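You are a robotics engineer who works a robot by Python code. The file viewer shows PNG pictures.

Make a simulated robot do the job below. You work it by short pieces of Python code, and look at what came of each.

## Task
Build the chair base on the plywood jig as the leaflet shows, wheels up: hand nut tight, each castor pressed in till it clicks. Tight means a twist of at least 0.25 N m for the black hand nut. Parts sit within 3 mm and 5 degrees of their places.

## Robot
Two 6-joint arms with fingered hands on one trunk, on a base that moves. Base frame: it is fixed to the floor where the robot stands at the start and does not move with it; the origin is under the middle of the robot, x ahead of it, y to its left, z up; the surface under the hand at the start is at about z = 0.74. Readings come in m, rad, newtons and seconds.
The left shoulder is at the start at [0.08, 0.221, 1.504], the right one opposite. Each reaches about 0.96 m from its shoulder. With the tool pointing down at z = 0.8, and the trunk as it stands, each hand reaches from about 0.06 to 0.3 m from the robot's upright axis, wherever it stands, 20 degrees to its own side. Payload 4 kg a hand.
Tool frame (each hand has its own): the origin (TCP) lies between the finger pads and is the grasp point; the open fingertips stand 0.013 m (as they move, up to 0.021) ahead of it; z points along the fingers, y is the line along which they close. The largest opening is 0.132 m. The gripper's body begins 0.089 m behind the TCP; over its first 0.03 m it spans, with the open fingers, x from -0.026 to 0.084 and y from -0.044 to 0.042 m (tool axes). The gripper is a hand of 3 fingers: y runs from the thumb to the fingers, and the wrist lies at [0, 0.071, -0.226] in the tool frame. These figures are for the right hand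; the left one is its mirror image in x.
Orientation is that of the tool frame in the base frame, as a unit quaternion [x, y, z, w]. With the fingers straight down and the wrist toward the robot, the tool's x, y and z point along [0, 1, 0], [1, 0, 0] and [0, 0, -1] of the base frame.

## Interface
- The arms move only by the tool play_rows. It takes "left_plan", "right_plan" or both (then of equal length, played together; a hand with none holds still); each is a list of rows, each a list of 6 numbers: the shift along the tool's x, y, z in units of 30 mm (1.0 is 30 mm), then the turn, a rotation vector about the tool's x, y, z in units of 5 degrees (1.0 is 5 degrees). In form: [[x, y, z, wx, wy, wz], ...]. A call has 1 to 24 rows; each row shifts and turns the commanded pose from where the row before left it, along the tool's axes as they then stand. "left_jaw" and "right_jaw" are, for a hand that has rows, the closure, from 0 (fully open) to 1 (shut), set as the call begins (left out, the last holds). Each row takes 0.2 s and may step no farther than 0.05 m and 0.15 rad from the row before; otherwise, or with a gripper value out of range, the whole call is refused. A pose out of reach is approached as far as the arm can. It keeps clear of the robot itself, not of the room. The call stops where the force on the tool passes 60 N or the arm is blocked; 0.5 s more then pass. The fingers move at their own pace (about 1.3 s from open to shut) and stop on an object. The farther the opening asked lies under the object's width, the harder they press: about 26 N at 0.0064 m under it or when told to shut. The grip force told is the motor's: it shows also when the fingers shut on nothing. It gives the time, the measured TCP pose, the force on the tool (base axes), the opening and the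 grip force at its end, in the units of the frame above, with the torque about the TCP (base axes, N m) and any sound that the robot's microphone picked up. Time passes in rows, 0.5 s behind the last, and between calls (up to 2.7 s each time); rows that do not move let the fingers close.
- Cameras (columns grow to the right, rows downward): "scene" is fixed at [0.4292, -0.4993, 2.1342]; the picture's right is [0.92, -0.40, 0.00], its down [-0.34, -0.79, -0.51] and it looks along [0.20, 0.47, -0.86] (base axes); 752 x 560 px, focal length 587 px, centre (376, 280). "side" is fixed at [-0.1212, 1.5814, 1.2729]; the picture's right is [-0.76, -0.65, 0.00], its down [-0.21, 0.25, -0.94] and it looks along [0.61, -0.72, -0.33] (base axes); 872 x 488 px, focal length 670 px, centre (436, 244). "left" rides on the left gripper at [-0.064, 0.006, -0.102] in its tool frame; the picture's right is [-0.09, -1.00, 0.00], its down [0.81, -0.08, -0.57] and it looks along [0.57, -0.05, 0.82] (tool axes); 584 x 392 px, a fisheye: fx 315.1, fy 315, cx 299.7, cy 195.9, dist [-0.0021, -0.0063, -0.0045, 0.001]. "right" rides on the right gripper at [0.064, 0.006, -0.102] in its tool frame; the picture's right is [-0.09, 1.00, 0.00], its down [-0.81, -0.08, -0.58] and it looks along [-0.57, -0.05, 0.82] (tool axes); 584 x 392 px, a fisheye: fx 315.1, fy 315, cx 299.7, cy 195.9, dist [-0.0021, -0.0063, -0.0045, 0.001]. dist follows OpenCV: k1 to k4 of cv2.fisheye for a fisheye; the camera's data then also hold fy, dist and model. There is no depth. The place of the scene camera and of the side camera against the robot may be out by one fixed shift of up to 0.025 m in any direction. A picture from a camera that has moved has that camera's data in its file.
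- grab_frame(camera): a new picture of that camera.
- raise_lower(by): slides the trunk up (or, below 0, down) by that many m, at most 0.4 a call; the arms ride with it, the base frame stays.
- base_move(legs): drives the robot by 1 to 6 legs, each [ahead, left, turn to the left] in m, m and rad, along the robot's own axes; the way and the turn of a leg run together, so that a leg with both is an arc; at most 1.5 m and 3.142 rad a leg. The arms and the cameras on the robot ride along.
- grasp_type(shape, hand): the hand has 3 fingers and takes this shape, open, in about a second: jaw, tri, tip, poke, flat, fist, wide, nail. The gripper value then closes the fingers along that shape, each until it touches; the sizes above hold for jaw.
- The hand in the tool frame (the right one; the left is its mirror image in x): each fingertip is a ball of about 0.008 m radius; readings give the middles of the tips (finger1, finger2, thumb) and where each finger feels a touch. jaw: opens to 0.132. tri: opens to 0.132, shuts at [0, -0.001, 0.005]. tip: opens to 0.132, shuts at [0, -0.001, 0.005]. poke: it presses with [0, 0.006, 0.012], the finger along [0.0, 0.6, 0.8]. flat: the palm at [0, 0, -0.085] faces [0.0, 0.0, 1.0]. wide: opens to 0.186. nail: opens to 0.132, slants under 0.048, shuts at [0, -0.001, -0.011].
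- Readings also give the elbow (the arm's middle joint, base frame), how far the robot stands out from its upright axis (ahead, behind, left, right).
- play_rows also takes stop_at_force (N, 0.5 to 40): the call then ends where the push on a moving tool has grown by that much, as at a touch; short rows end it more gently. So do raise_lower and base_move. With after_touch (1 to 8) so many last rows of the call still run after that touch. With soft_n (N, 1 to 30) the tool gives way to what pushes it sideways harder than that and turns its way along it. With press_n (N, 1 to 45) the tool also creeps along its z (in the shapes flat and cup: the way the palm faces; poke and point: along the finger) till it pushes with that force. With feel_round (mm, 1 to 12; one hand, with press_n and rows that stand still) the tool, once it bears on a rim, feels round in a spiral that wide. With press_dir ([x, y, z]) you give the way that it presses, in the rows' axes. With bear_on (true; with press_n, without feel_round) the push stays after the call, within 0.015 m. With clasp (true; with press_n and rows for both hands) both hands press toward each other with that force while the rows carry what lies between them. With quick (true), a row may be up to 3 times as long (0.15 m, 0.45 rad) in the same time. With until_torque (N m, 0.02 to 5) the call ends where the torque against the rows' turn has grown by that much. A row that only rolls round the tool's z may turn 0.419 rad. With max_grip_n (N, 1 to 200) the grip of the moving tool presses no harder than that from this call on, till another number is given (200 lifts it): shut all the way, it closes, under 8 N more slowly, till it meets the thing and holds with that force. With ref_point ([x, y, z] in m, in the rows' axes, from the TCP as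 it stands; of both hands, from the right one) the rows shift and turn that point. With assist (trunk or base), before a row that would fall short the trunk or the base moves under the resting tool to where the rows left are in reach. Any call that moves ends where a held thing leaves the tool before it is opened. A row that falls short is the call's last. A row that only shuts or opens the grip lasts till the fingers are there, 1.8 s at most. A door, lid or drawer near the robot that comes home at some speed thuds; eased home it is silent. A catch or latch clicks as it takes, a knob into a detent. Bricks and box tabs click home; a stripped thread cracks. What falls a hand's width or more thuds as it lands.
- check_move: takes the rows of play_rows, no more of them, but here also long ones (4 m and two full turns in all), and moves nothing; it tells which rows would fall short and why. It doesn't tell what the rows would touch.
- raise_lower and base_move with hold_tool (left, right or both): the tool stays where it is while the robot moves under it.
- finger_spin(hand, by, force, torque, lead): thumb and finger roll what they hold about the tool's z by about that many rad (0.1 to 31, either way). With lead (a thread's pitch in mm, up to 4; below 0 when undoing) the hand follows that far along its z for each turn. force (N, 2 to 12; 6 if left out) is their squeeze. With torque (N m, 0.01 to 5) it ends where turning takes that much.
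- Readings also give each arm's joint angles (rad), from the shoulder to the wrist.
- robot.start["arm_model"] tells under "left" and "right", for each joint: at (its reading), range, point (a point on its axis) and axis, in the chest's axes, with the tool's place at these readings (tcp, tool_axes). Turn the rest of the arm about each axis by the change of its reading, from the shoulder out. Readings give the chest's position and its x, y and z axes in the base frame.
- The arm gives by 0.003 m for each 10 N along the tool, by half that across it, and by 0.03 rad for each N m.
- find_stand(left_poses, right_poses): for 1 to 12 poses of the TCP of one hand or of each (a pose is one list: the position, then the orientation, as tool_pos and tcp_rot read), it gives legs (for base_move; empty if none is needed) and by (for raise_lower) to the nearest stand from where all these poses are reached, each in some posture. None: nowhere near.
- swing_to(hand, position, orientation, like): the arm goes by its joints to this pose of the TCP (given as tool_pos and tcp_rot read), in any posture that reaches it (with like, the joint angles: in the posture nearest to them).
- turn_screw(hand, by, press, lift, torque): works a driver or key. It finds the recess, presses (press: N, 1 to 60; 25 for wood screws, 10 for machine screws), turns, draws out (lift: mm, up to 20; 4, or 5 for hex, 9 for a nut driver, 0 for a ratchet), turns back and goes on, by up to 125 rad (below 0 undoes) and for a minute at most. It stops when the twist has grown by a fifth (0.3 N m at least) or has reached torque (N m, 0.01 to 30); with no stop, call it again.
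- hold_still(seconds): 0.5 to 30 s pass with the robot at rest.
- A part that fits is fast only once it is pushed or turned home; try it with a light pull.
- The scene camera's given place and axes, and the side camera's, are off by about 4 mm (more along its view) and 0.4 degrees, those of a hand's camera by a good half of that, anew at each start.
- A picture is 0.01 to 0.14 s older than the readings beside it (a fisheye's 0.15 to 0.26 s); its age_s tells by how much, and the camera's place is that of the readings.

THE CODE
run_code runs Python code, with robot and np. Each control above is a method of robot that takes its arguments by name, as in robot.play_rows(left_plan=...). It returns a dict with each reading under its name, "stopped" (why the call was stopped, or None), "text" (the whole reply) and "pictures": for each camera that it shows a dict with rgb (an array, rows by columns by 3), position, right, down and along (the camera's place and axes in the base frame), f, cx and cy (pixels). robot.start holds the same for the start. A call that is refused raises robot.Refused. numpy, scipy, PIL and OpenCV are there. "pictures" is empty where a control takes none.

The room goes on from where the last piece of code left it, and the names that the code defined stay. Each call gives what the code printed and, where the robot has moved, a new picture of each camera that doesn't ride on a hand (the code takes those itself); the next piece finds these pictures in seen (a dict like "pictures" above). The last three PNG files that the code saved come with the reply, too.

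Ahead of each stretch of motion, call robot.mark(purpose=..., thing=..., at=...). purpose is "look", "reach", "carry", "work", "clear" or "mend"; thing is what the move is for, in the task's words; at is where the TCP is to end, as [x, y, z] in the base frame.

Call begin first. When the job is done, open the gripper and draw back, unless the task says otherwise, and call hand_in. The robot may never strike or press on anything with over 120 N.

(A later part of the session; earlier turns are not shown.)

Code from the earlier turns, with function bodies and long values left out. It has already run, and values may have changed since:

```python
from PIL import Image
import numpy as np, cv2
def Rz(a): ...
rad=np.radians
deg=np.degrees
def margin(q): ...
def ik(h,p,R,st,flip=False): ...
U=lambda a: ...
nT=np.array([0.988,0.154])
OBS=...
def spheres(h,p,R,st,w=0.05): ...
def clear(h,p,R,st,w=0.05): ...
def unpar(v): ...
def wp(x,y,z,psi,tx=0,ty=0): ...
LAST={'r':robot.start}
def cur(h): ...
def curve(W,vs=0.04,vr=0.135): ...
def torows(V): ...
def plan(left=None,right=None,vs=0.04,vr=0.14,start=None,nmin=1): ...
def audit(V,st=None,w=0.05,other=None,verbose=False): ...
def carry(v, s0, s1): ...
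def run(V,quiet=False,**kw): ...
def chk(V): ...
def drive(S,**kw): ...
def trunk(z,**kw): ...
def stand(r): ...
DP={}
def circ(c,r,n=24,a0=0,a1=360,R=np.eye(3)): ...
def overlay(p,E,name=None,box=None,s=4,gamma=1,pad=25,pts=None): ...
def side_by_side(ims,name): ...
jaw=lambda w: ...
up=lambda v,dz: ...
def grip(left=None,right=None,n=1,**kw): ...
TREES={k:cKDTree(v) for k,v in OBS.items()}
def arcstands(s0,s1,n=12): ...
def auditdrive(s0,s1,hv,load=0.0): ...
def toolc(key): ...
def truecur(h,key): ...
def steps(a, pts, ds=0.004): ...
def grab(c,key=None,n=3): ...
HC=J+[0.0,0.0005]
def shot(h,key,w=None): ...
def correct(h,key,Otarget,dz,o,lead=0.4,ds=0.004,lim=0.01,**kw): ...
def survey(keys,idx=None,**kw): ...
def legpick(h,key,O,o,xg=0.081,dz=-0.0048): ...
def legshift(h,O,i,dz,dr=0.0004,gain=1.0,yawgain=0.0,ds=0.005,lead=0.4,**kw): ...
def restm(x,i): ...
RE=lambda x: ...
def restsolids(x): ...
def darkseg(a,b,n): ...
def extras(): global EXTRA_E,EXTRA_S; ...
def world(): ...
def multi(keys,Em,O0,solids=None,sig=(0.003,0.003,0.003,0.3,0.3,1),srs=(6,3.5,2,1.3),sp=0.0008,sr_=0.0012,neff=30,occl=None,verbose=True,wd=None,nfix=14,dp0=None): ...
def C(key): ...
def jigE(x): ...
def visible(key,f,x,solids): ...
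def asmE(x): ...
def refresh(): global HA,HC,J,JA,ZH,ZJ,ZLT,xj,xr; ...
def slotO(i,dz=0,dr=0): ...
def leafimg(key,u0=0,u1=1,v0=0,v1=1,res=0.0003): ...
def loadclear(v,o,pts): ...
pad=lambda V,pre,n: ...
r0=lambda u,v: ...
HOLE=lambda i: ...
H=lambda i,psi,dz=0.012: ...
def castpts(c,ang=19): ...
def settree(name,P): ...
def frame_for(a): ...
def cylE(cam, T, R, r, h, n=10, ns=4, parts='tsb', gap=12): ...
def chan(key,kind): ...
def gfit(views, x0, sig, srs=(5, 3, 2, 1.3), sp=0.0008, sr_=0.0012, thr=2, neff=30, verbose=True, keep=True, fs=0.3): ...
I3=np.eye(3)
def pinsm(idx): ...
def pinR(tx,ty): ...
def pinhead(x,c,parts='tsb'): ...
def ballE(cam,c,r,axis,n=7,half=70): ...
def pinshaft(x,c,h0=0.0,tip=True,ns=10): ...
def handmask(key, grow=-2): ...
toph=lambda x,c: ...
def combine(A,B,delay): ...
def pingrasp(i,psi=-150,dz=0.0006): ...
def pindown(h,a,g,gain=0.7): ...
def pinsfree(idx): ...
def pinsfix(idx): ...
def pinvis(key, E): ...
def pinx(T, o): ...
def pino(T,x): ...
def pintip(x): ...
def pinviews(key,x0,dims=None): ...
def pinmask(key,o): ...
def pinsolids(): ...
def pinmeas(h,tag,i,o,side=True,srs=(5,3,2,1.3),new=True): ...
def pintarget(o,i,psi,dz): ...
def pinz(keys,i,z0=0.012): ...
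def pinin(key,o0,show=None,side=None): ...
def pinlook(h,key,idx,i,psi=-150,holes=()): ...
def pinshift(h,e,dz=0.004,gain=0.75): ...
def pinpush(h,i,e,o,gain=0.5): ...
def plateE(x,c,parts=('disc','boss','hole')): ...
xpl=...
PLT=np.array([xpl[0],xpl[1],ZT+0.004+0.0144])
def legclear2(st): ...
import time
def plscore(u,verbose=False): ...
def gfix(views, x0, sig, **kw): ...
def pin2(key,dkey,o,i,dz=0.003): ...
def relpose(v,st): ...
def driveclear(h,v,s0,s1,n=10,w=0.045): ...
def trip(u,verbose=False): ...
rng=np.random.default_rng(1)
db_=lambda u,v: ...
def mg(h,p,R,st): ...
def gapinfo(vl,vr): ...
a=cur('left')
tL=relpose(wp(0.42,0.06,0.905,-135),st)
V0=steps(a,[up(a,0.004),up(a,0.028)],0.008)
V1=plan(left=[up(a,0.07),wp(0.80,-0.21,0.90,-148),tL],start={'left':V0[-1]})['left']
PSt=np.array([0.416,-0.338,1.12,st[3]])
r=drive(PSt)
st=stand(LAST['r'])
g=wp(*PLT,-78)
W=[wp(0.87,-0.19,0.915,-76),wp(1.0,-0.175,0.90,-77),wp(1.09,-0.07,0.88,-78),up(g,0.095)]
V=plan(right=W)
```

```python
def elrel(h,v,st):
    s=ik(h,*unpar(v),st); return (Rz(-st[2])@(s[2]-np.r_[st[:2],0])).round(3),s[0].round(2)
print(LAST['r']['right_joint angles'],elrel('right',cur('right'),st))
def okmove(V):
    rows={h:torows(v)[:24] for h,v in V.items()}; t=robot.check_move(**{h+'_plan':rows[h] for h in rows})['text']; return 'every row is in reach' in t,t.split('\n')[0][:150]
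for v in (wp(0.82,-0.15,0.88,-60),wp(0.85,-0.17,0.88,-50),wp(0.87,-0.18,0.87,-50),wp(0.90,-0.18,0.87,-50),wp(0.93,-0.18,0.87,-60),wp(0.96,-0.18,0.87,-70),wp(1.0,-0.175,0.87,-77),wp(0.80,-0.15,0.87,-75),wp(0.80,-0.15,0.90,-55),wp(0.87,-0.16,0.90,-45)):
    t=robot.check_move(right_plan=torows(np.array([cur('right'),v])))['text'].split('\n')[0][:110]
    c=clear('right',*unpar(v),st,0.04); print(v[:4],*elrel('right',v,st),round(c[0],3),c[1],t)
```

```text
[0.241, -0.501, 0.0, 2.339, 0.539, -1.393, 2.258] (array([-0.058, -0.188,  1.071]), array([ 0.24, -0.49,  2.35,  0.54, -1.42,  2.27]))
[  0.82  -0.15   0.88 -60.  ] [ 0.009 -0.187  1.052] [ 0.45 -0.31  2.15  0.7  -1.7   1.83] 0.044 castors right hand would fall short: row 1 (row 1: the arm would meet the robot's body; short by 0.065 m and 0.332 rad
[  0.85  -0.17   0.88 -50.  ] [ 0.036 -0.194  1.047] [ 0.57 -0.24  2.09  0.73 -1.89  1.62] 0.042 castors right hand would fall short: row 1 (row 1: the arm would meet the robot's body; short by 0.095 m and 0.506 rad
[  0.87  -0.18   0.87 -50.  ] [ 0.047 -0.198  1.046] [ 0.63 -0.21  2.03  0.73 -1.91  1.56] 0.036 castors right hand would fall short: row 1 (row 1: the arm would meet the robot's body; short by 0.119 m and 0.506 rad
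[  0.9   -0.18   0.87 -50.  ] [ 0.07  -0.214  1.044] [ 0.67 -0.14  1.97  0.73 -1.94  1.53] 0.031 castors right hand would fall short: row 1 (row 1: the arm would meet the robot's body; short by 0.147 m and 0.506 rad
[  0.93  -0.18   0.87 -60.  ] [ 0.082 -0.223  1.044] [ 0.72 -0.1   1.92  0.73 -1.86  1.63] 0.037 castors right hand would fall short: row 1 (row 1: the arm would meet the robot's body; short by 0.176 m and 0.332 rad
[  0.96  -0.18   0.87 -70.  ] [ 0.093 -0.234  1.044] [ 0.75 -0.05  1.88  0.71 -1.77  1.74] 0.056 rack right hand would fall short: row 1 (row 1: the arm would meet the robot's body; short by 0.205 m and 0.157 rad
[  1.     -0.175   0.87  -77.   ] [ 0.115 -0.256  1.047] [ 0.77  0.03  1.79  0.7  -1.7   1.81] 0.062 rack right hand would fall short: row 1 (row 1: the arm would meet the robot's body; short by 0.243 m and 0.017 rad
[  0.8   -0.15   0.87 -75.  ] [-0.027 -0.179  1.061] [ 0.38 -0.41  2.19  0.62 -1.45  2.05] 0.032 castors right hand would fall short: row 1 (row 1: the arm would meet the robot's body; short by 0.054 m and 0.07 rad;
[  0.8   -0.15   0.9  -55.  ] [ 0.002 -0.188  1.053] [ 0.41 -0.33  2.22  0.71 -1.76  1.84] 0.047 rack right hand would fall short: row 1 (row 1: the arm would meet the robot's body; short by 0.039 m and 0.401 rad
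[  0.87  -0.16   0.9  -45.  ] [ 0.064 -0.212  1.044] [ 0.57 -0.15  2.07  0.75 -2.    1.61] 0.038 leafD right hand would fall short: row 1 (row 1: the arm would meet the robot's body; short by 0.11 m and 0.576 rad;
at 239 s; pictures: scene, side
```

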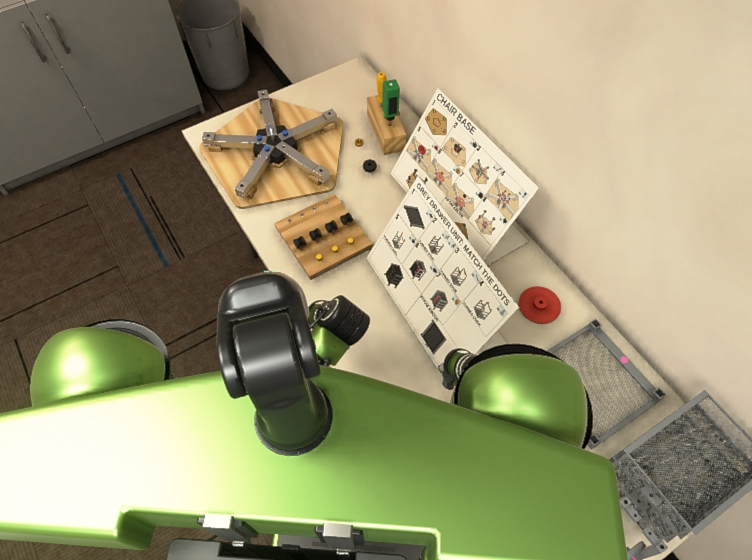

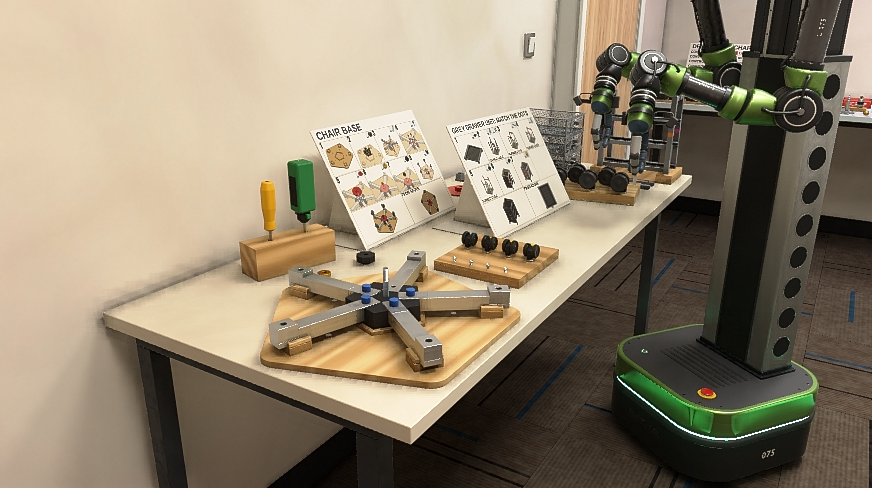

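```python
a0=cur('right'); g=wp(*PLT,-78); gT=up(g,0.095)
def pathW(u): return [wp(*u[0:4]),wp(*u[4:8]),wp(*u[8:12]),wp(*u[12:16]),gT]
def pscore(u,verbose=False,n=26):
    D_,s_=curve([a0]+pathW(u)); t=np.linspace(0,s_[-1],n); P=np.stack([np.interp(t,s_,D_[:,k]) for k in range(6)],1); o=[]; pen=0
    for i,v in enumerate(P):
        s=ik('right',*unpar(v),st)
        if s is None: return -1
        el=Rz(-st[2])@(s[2]-np.r_[st[:2],0]); lim=-0.188-min(0.008,0.004*i); pen+=max(0,el[1]-lim) if el[0]<0.12 else 0; pen+=max(0,0.12-margin(s[0]).min())*0.2
        c=clear('right',*unpar(v),st,0.04); o.append(c[0])
        if verbose: print(v[:4].round(3),el.round(3),round(c[0],3),c[1],s[0].round(2))
    return min(min(o),0.055)-3*pen-0.0008*s_[-1]
u=np.array([0.785,-0.11,0.895,-62, 0.86,-0.145,0.885,-55, 0.98,-0.175,0.88,-70, 1.09,-0.07,0.87,-78]); b=(pscore(u),u); print(b[0]); t0=time.time()
sc_=np.tile([0.008,0.008,0.006,4],4)
while time.time()-t0<70:
    u=b[1]+rng.normal(size=16)*sc_*(rng.random(16)<0.35)*rng.choice([0.4,1,2]); s=pscore(u)
    if s>b[0]: b=(s,u)
print(b[0],b[1].round(3)); pscore(b[1],True)
V=plan(right=pathW(b[1])); print(len(V['right']),okmove(V))
```

```text
0.017564943299769094
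0.027581801691527935 [  0.802  -0.119   0.902 -69.901   0.867  -0.146   0.895 -67.208   0.93   -0.166   0.88  -74.162   1.066  -0.073   0.866 -73.309]
[  0.761  -0.151   0.909 -78.864] [-0.058 -0.188  1.071] 0.056 rack [ 0.24 -0.49  2.35  0.54 -1.42  2.27]
[  0.773  -0.136   0.907 -75.343] [-0.035 -0.192  1.062] 0.045 rack [ 0.25 -0.42  2.31  0.57 -1.47  2.23]
[  0.787  -0.124   0.904 -71.923] [-0.012 -0.196  1.056] 0.039 rack [ 0.27 -0.36  2.25  0.6  -1.52  2.17]
[  0.805  -0.119   0.902 -69.651] [ 0.006 -0.198  1.051] 0.039 rack [ 0.31 -0.31  2.21  0.62 -1.57  2.1 ]
[  0.824  -0.124   0.9   -68.488] [ 0.018 -0.197  1.049] 0.042 rack [ 0.38 -0.28  2.18  0.65 -1.61  2.04]
[  0.841  -0.133   0.898 -67.711] [ 0.028 -0.197  1.048] 0.041 leafD [ 0.44 -0.26  2.15  0.67 -1.66  1.98]
[  0.858  -0.142   0.896 -67.277] [ 0.038 -0.198  1.047] 0.04 leafD [ 0.5  -0.23  2.13  0.69 -1.7   1.93]
[  0.875  -0.149   0.893 -67.526] [ 0.048 -0.202  1.045] 0.042 leafD [ 0.55 -0.2   2.1   0.7  -1.72  1.89]
[  0.892  -0.156   0.889 -69.628] [ 0.055 -0.205  1.045] 0.041 leafD [ 0.6  -0.18  2.07  0.7  -1.72  1.88]
[  0.91   -0.163   0.885 -72.382] [ 0.062 -0.208  1.044] 0.046 leafD [ 0.64 -0.16  2.03  0.7  -1.71  1.87]
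[  0.928  -0.166   0.881 -74.136] [ 0.072 -0.216  1.044] 0.048 leafD [ 0.68 -0.13  1.99  0.7  -1.7   1.87]
[  0.947  -0.164   0.878 -74.132] [ 0.086 -0.227  1.044] 0.049 leafD [ 0.69 -0.08  1.93  0.7  -1.71  1.85]
[  0.965  -0.158   0.876 -74.044] [ 0.1   -0.239  1.045] 0.045 leafD [ 0.7  -0.03  1.88  0.7  -1.7   1.84]
[  0.982  -0.149   0.874 -73.924] [ 0.114 -0.25   1.046] 0.042 leafD [ 0.69  0.02  1.82  0.7  -1.7   1.83]
[  0.997  -0.139   0.873 -73.791] [ 0.129 -0.262  1.049] 0.039 leafD [ 0.68  0.07  1.76  0.7  -1.68  1.83]
[  1.012  -0.127   0.872 -73.657] [ 0.143 -0.272  1.053] 0.039 leafD [ 0.67  0.11  1.69  0.69 -1.67  1.83]
[  1.027  -0.114   0.87  -73.531] [ 0.158 -0.282  1.057] 0.042 leafD [ 0.66  0.16  1.63  0.69 -1.65  1.83]
[  1.04   -0.101   0.869 -73.422] [ 0.173 -0.292  1.062] 0.048 leafD [ 0.65  0.21  1.56  0.69 -1.62  1.82]
[  1.053  -0.087   0.868 -73.342] [ 0.188 -0.301  1.069] 0.057 leafD [ 0.63  0.26  1.49  0.69 -1.6   1.82]
[  1.066  -0.073   0.866 -73.309] [ 0.203 -0.309  1.076] 0.067 leafD [ 0.62  0.31  1.41  0.68 -1.57  1.81]
[  1.078  -0.058   0.864 -73.521] [ 0.218 -0.317  1.084] 0.079 leafD [ 0.6   0.36  1.34  0.68 -1.54  1.81]
[  1.09   -0.043   0.862 -74.078] [ 0.233 -0.324  1.092] 0.092 leafD [ 0.59  0.41  1.26  0.68 -1.5   1.81]
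[  1.1    -0.027   0.861 -74.881] [ 0.249 -0.33   1.102] 0.09 leafD [ 0.57  0.46  1.17  0.68 -1.45  1.81]
[  1.109  -0.01    0.859 -75.847] [ 0.264 -0.335  1.113] 0.078 wall [ 0.55  0.51  1.08  0.67 -1.4   1.82]
[  1.117   0.007   0.857 -76.907] [ 0.28  -0.34   1.125] 0.067 wall [ 0.53  0.56  0.99  0.67 -1.35  1.82]
[  1.124   0.025   0.855 -78.   ] [ 0.297 -0.344  1.139] 0.057 wall [ 0.51  0.62  0.89  0.67 -1.29  1.82]
15 (True, 'every row is in reach')
at 239 s; pictures: scene, side
```

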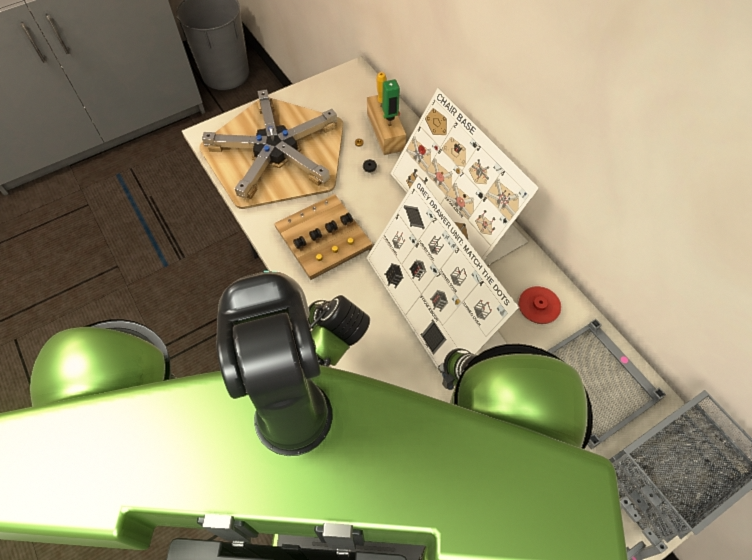

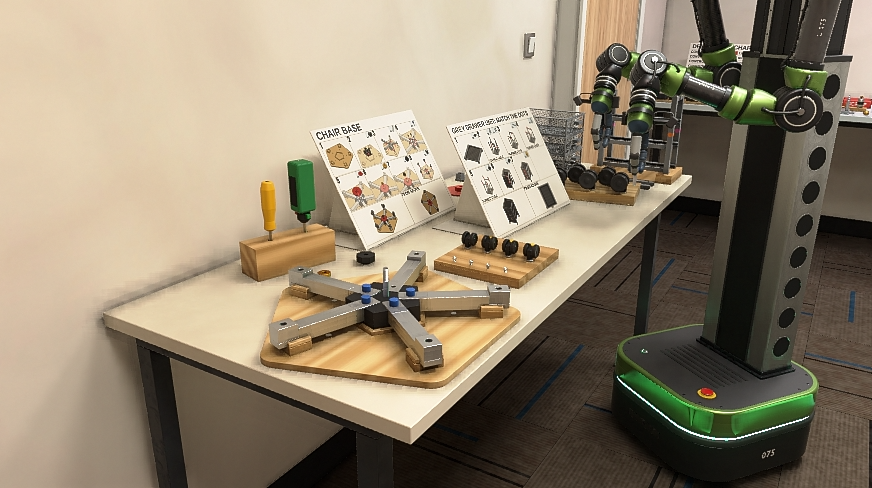

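```python
WPL=pathW(b[1])
shot('left','L_j0',w=0.012); shot('right','R_j0')
P=OBS['leafD']; P=P[P[:,1]<0.0]
ims=[overlay(C(k),np.c_[P,P*0][((P-C(k)['position'])@C(k)['along'])>0],None,box=(0,0,584,392),s=2,gamma=0.8) for k in ('L_j0','R_g5')]
Image.fromarray(ims[0]).save('a.png'); Image.fromarray(ims[1]).save('b.png')
overlay(C('S_i5'),np.c_[P,P*0],'c.png',box=(420,280,560,400),s=7,gamma=1.3)
```

```text
at 239 s; pictures: a.png, b.png, c.png
```

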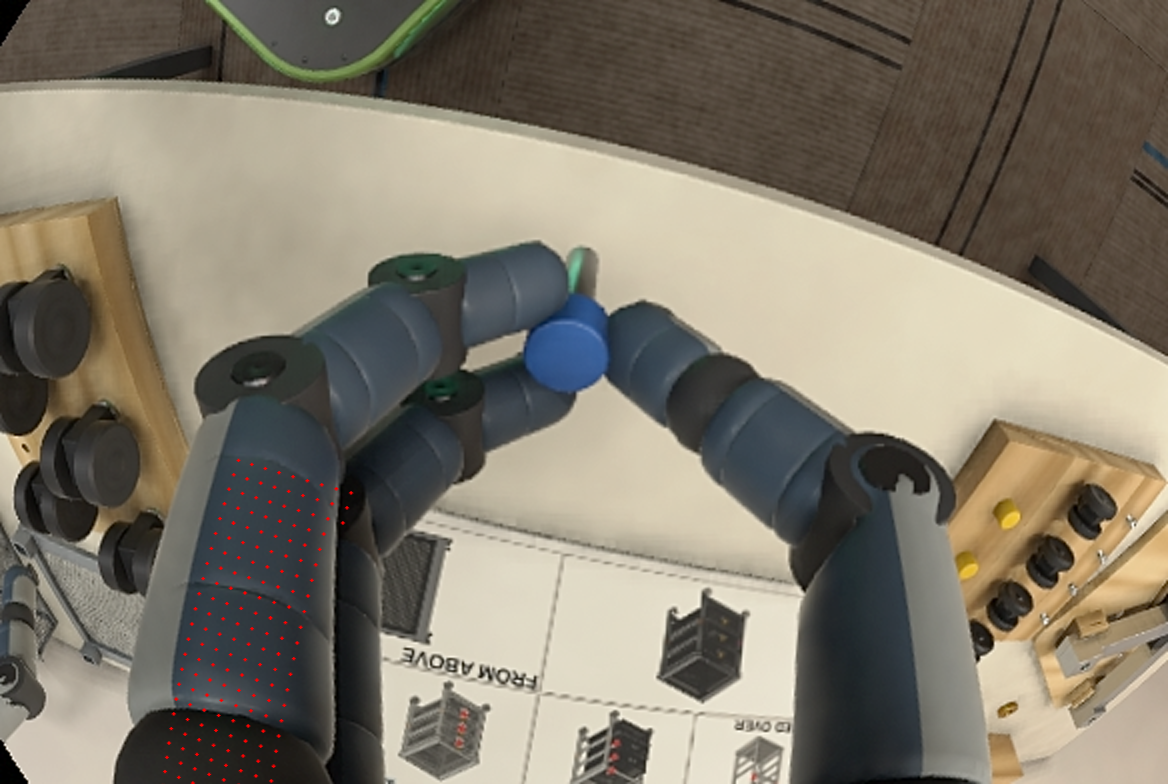

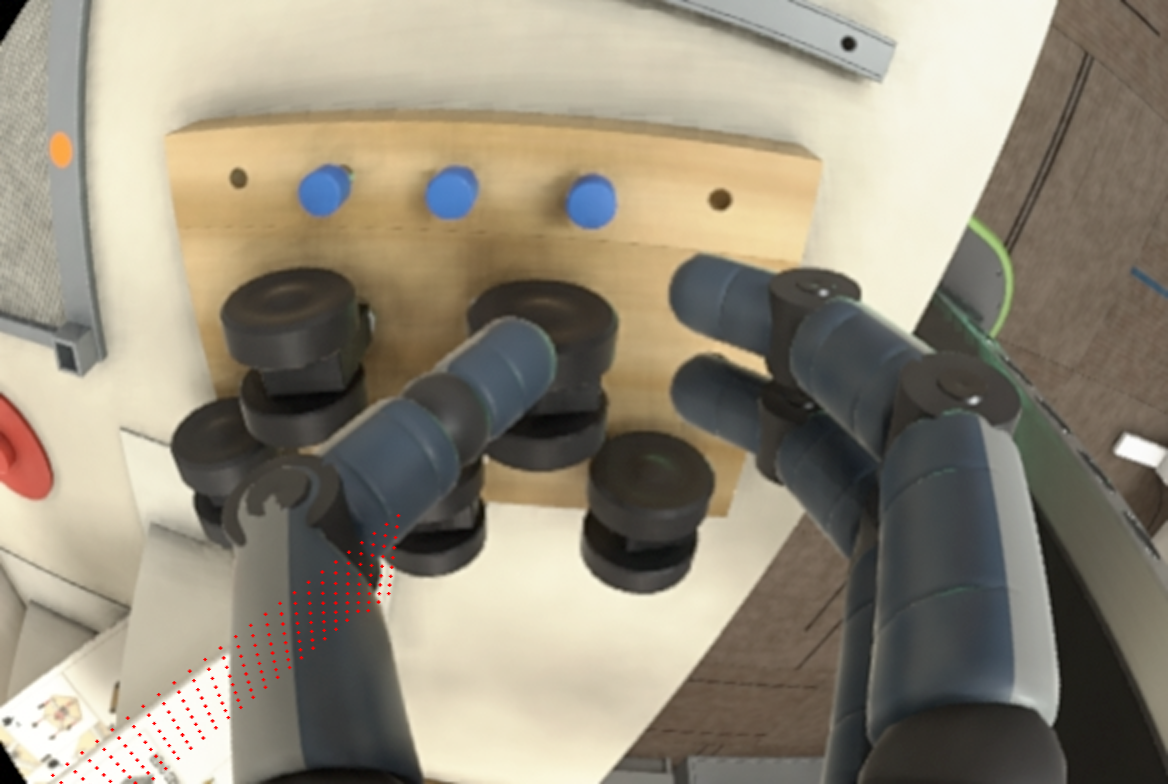

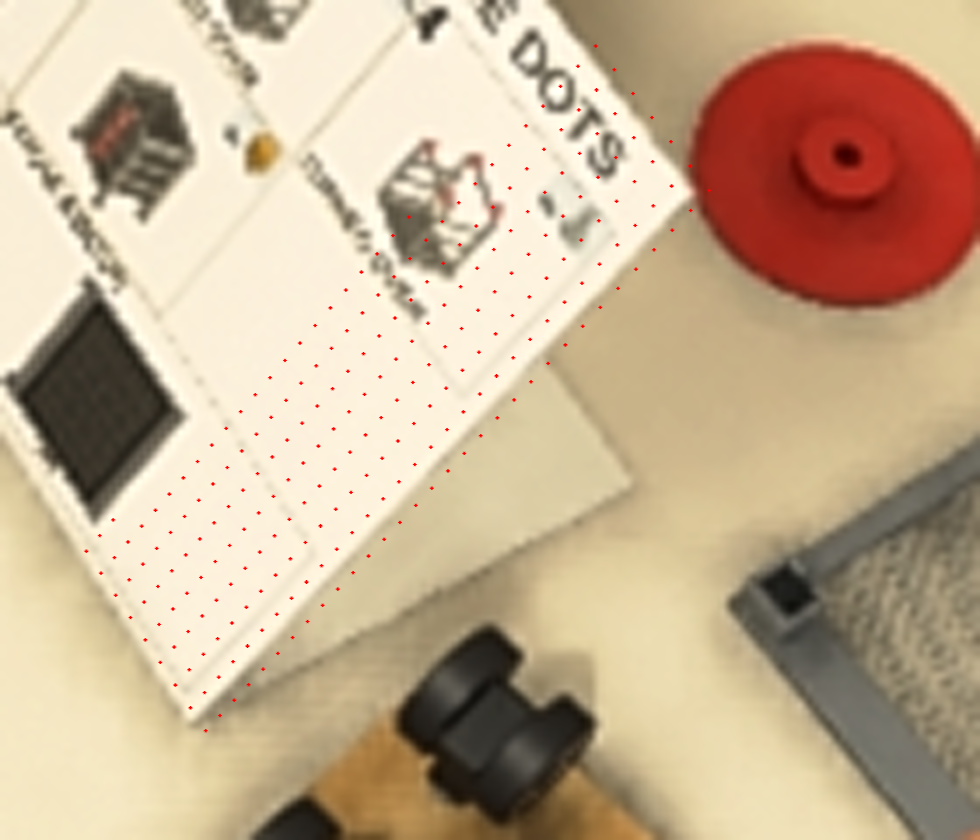

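```python
V=plan(right=WPL,vs=0.033); ok=okmove(V); print(len(V['right']),ok); assert ok[0]
r=run(V,right_jaw=jaw(0.046))
shot('right','R_j1'); grab('side','D_j1',n=6)
overlay(C('R_j1'),plateE(xpl,C('R_j1')['position']),'a.png',box=(0,0,584,392),s=2,gamma=0.8)
```

```text
18 (True, 'every row is in reach')
right [  1.125    0.0232   0.8578 -78.0659  -0.0238   0.2278] F [0.5, -0.2, -0.6] T [-0.01, 0.0, 0.02] w 0.0473 g 0.1
  stand [ 0.4164 -0.3382  1.0948  1.43  ] t 243.9 ["right joints allow a turn about the tool's z of: [0.873, -0.698]"]
at 244 s; pictures: scene, side, a.png
```

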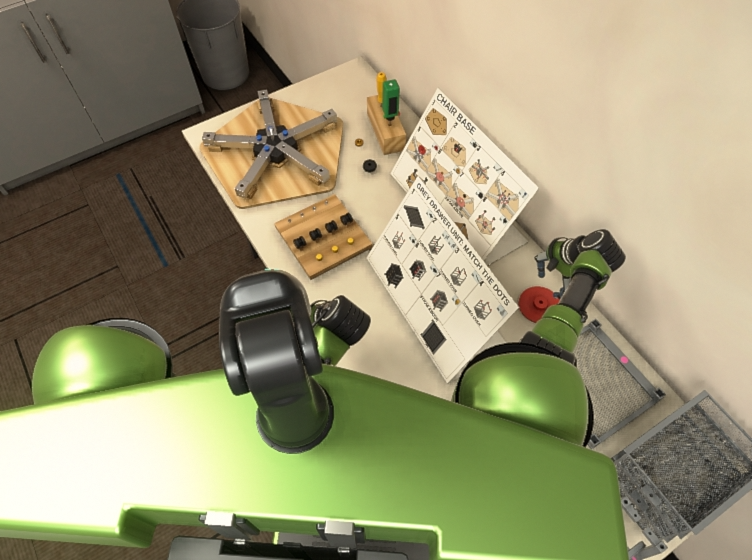

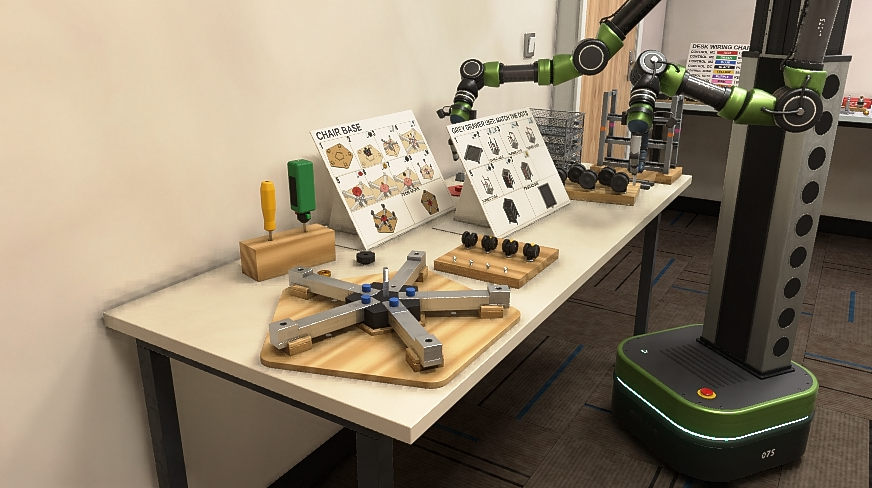

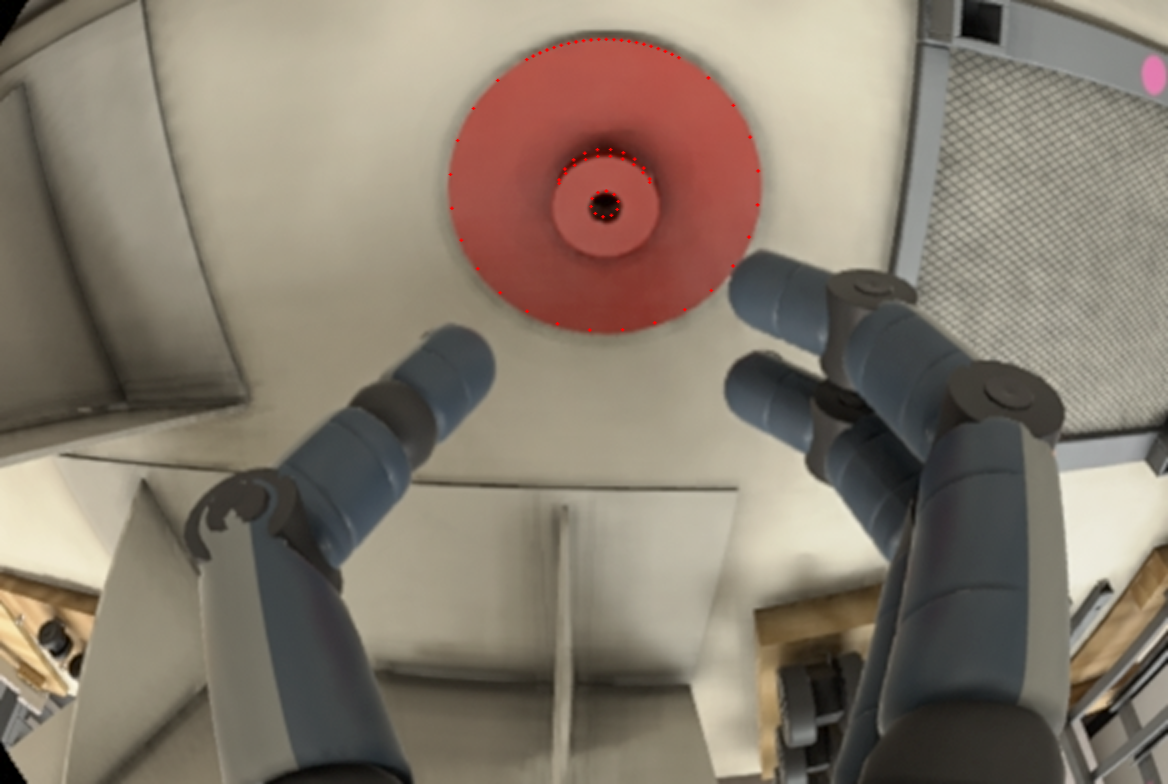

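```python
st=stand(LAST['r']); s2=st.copy(); s2[3]=1.378
for dz in (0.045,0):
    v=up(wp(*PLT,-78),dz); print(round(mg('right',*unpar(v),s2),2),clear('right',*unpar(v),s2,0.046))
r=trunk(1.378)
shot('right','R_j2'); grab('side','D_j2',n=6)
def plateE2(x,c,parts):
    E=[]; R=pinR(*x[8:10]) if len(x)>8 else I3; B=np.r_[x[:3]]
    if 'disc' in parts: E.append(cylE(c,B+R[:,2]*x[4],R,x[3],x[4],n=30,parts='tb'))
    if 'top' in parts: E.append(circ(B+R[:,2]*x[6],x[5],24,R=R))
    if 'foot' in parts: E.append(cylE(c,B+R[:,2]*x[6],R,x[5],x[6]-x[4],n=10,parts='b',gap=60))
    if 'hole' in parts: E.append(circ(B+R[:,2]*x[6],x[7],14,R=R))
    return np.vstack(E)
x0=xpl.copy(); x0[5]=0.018; x0[7]=0.0053; x0[6]=0.015
vw=[(k,'red',lambda x,c:plateE2(x,c,('disc',))) for k in ('S_h9','R_g5','R_j1','R_j2')]+[(k,'rgb',lambda x,c:plateE2(x,c,('top','hole'))) for k in ('R_j1','R_j2')]
xpl2=gfit(vw,x0,[0.003,0.003,0.0005,0.001,0.001,0.002,0.003,0.001],sp=0.0015,sr_=0.0015,srs=(6,4,2.5,1.5))
ims=[overlay(C('R_j2'),plateE2(xpl2,C('R_j2')['position'],('disc','top','hole','foot')),None,s=4,pad=10,gamma=0.8),overlay(C('Da'),plateE2(xpl2,C('Da')['position'],('disc','top','foot')),None,box=(440,175,470,205),s=14,gamma=0.8)]
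side_by_side(ims,'a.png')
```

```text
0.39 (np.float64(0.051739472656047544), 'leafD')
0.25 (np.float64(0.04514807503484669), 'leafD')
left [  0.5539   0.0606   0.8534 -72.2811   0.0353  -0.2265] F [0.0, -0.6, -0.3] T [-0.01, 0.03, -0.02] w 0.0052 g 10.4
right [  1.125    0.0247   0.8053 -78.0659  -0.0238   0.2278] F [1.0, 0.4, -0.5] T [-0.01, 0.05, 0.01] w 0.0473 g 0.1
  stand [ 0.4155 -0.3383  1.0948  1.3806] t 244.9 ['left_touch: [[-0.0075, 0.0103, 0.0046], [0.0058, 0.0086, 0.0045], [0.0, -0.0033, 0.003]]']
gfit [1.1245, 0.0246, 0.7422, 0.0551, 0.0036, 0.0174, 0.0155, 0.0053] 
  sd [0.0007, 0.0006, 0.0005, 0.0002, 0.0004, 0.0001, 0.0004, 0.0001] {'S_h9': [-0.1, 0.0, 0.0], 'R_g5': [1.1, -0.7, -0.3], 'R_j1': [-0.0, 0.2, -3.2], 'R_j2': [-0.5, 0.3, 2.5]} [('S_h9', 60, 0.06), ('R_g5', 30, 0.07), ('R_j1', 57, 0.08), ('R_j2', 51, 0.08), ('R_j1', 38, 0.17), ('R_j2', 38, 0.21)]
at 245 s; pictures: scene, side, a.png
```

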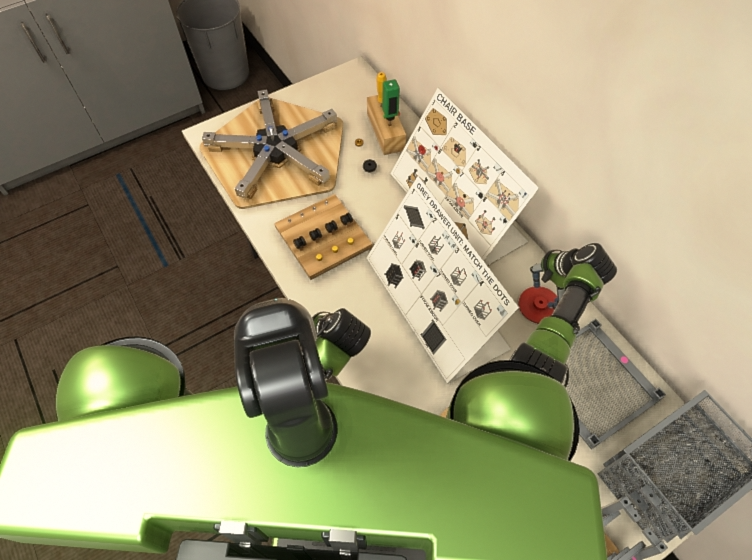

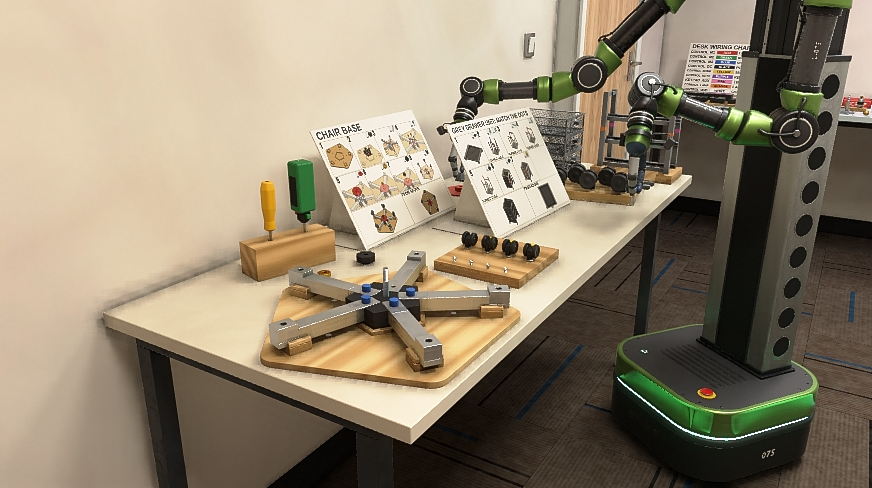

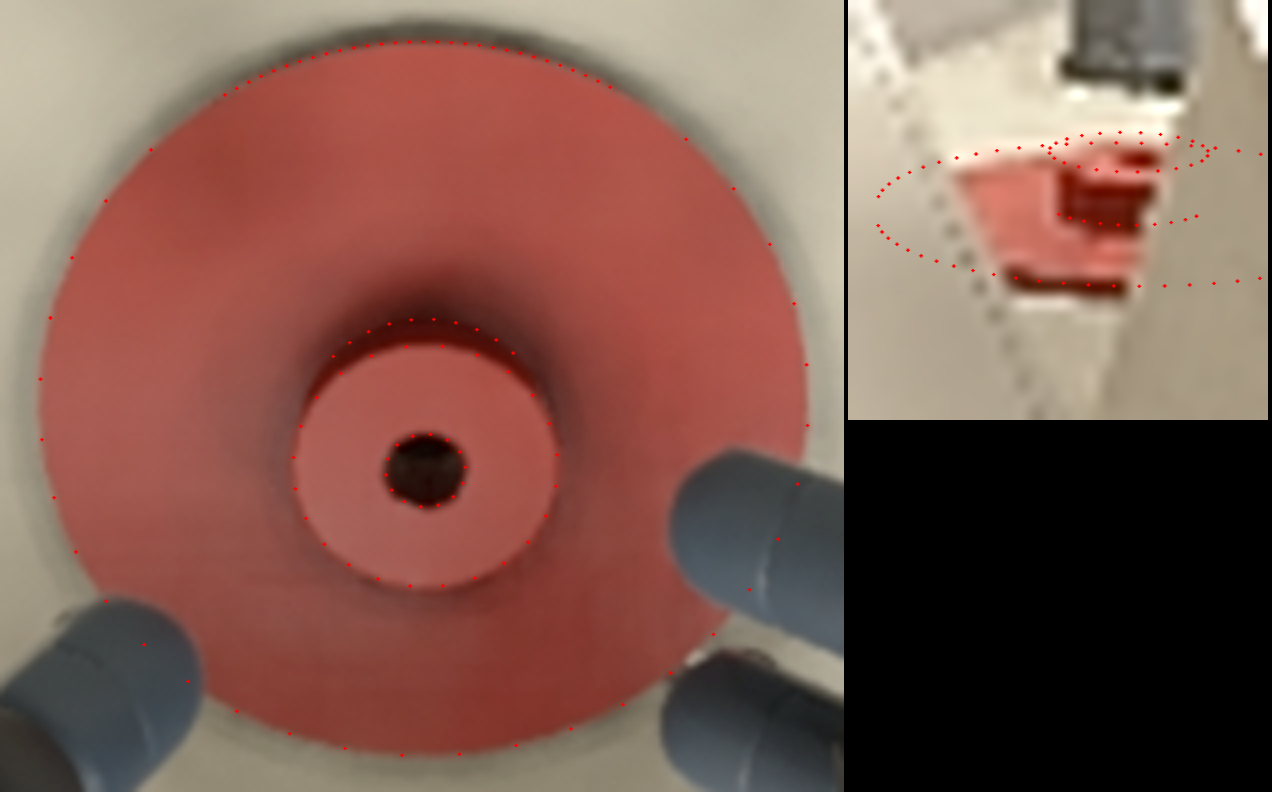

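```python
XPL=xpl2.copy()
def platefix(parts): return lambda x,c:plateE2(XPL,c,parts)
a=truecur('right','R_j2'); g=wp(*(XPL[:2]-0.002*U(-78)),0.7458+0.0145,a[3],a[4],a[5]); print(((g-a)[:3]*1e3).round(1))
d=g-a; d[3:]=0; d[:2]*=0.7; a=cur('right'); m=a+d; m[2]=a[2]+0.4*d[2]
r=run({'right':steps(a,[m,up(a+d,-0.007)],0.005)},stop_at_force=3)
shot('right','R_j3')
gfit([('R_j3','red',platefix(('disc',))),('R_j3','rgb',platefix(('top','hole')))],[0],[1e-6],sp=0.002,sr_=0.001,srs=(8,5,2.5,1.5))
T=toolc('R_j3'); print('boss top in hand',(T[1].T@(np.r_[XPL[:2],XPL[2]+XPL[6]]-T[0])*1e3).round(1))
overlay(C('R_j3'),plateE2(XPL,C('R_j3')['position'],('disc','top','hole','foot')),'a.png',s=4,pad=10,gamma=0.8)
```

```text
[ -0.2   2.9 -47.7]
STOPPED: stopped in row 12 (right hand): the force on the tool changed by as much as was asked; the commanded pose now lies on the row's line, as far along as the tool got
right [  1.123    0.0267   0.7597 -78.0659  -0.0119   0.1139] F [-0.4, -0.3, 0.8] T [-0.01, 0.01, 0.0] w 0.0463 g 0.0
  stand [ 0.4169 -0.3372  1.0948  1.377 ] t 247.9 ["right joints allow a turn about the tool's z of: [0.873, -0.175]", "stopped in row 12 (right hand): the force on the tool changed by as much as was asked; the commanded pose now lies on the row's line, as far along as the tool got", 'right_touch: [[0.0129, 0.0318, 0.0154], [-0.0111, 0.0313, 0.0151], -]']
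gfit [0.0] 
  sd [0.0] {'R_j3': [0.2, 0.6, -1.7]} [('R_j3', 50, 0.19), ('R_j3', 37, 0.28)]
boss top in hand [0.5 2.2 0.3]
at 248 s; pictures: scene, side, a.png
```

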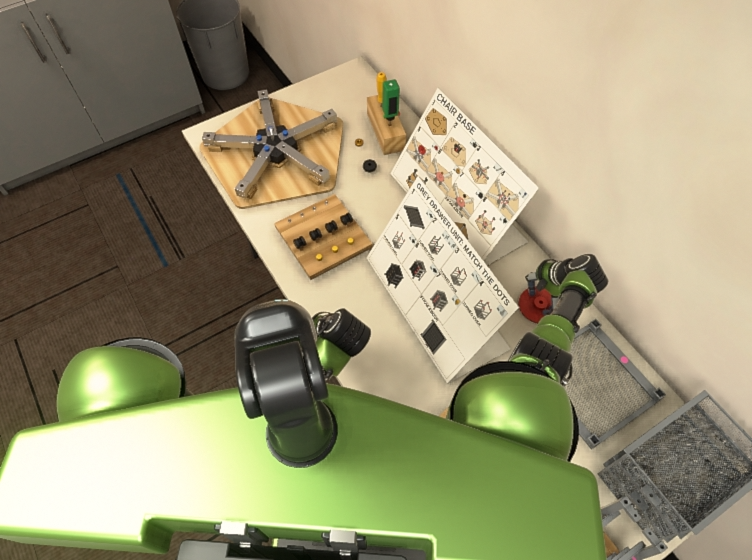

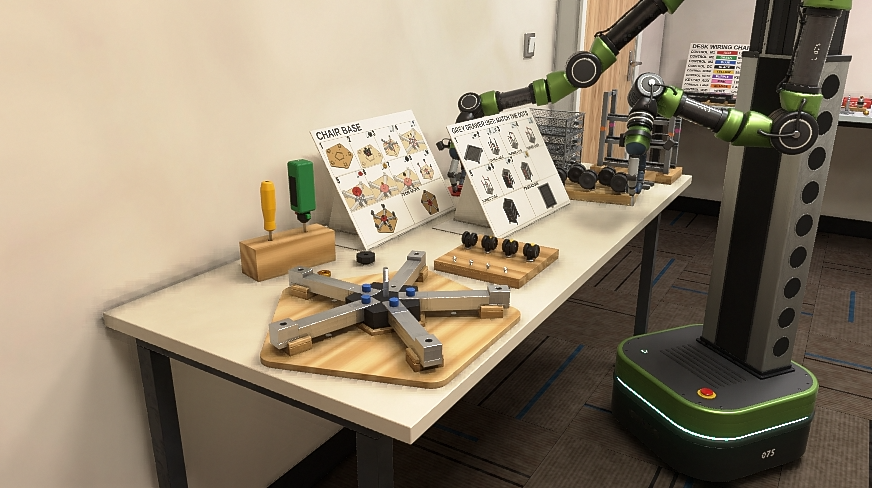

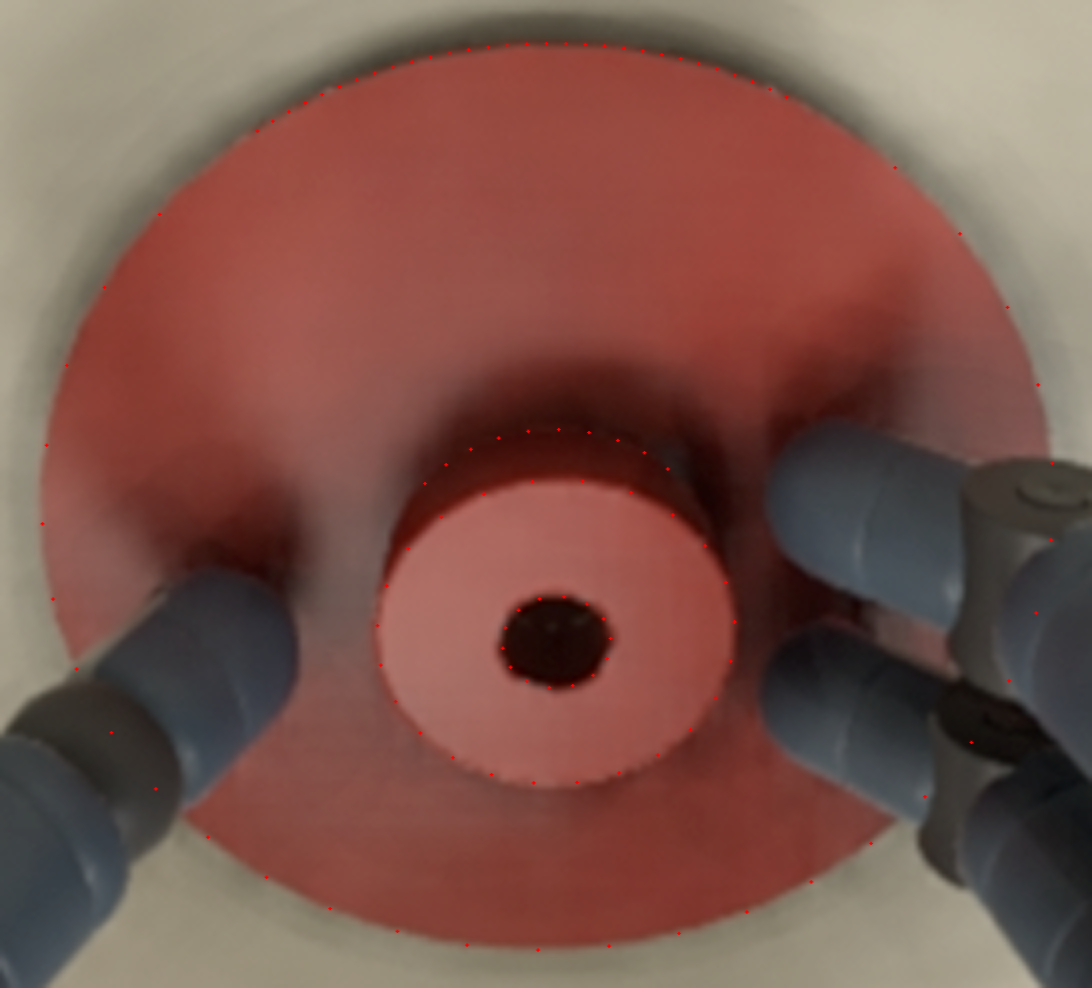

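```python
r=grip(right=1.0,n=4,max_grip_n=18,press_n=3)
print(r['right_touch'])
robot.mark(purpose='carry',thing='red plate',at=[float(HC[0]),float(HC[1]),0.82])
assert 0.026<r['right_gripper_width']<0.036
a=cur('right')
r=run({'right':np.array([a,up(a,0.003),up(a,0.008),up(a,0.014)])})
shot('right','R_j4')
def platein(key,o0,srs=(6,4,2.5,1.5),tilt=2):
    T=toolc(key); DP[key]=np.zeros(6); T=toolc(key); X=lambda y:np.r_[pinx(T,(y[:3],np.array([rad(y[3]),rad(y[4]),-1.])/np.sqrt(1+rad(y[3])**2+rad(y[4])**2)))]
    def XX(y):
        x=X(y); return np.r_[x[:3]-pinR(*x[3:5])[:,2]*XPL[6],XPL[3:8],x[3:5]]
    y=gfit([(key,'red',lambda y,c:plateE2(XX(y),c,('disc',))),(key,'rgb',lambda y,c:plateE2(XX(y),c,('top','hole','foot')))],np.r_[o0[0],deg(o0[1][:2])],[0.002,0.002,0.002,tilt,tilt],sp=1e-6,sr_=1e-6,srs=srs)
    o=pino(T,X(y)); print(key,'boss top in hand',(o[0]*1e3).round(1),'lean',deg(o[1][:2]).round(1)); return o,XX(y)
oP,xx=platein('R_j4',(np.array([0.0005,0.002,0.0005]),np.array([0,0,-1.])))
overlay(C('R_j4'),plateE2(xx,C('R_j4')['position'],('disc','top','hole','foot')),'a.png',s=4,pad=10,gamma=0.8)
```

```text
right [  1.1229   0.026    0.7591 -78.0659  -0.0119   0.1139] F [-1.7, -0.8, 2.9] T [-0.05, -0.03, 0.01] w 0.0286 g 17.5
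  stand [ 0.4158 -0.3376  1.0947  1.3783] t 250.2 ["right joints allow a turn about the tool's z of: [0.873, -0.175]", 'right_touch: [[0.0102, 0.0174, 0.0075], [-0.0089, 0.0149, 0.0066], [0.0009, -0.0173, 0.0039]]']
  tips [[0.0126, 0.0212, 0.005], [-0.0121, 0.0197, 0.0052], [-0.0004, -0.0225, 0.003]]
[[0.0102, 0.0174, 0.0075], [-0.0089, 0.0149, 0.0066], [0.0009, -0.0173, 0.0039]]
right [  1.1223   0.0268   0.7705 -78.0659  -0.0238   0.2278] F [-0.4, 0.2, -1.5] T [0.02, -0.01, -0.01] w 0.0284 g 18.1
  stand [ 0.4164 -0.3367  1.0948  1.3767] t 251.5 ["right joints allow a turn about the tool's z of: [0.873, -0.349]", 'right_touch: [[0.01, 0.016, 0.0049], [-0.0076, 0.0148, 0.0052], [0.0003, -0.0152, 0.0026]]']
gfit [0.0009, 0.001, -0.0003, -0.0698, 0.5611] 
  sd [0.0, 0.0001, 0.0001, 0.1022, 0.1576] {'R_j4': [-0.0, -0.0, -0.0]} [('R_j4', 50, 0.11), ('R_j4', 32, 0.33)]
R_j4 boss top in hand [ 0.9  1.  -0.3] lean [-0.1  0.6]
at 252 s; pictures: scene, side, a.png
```

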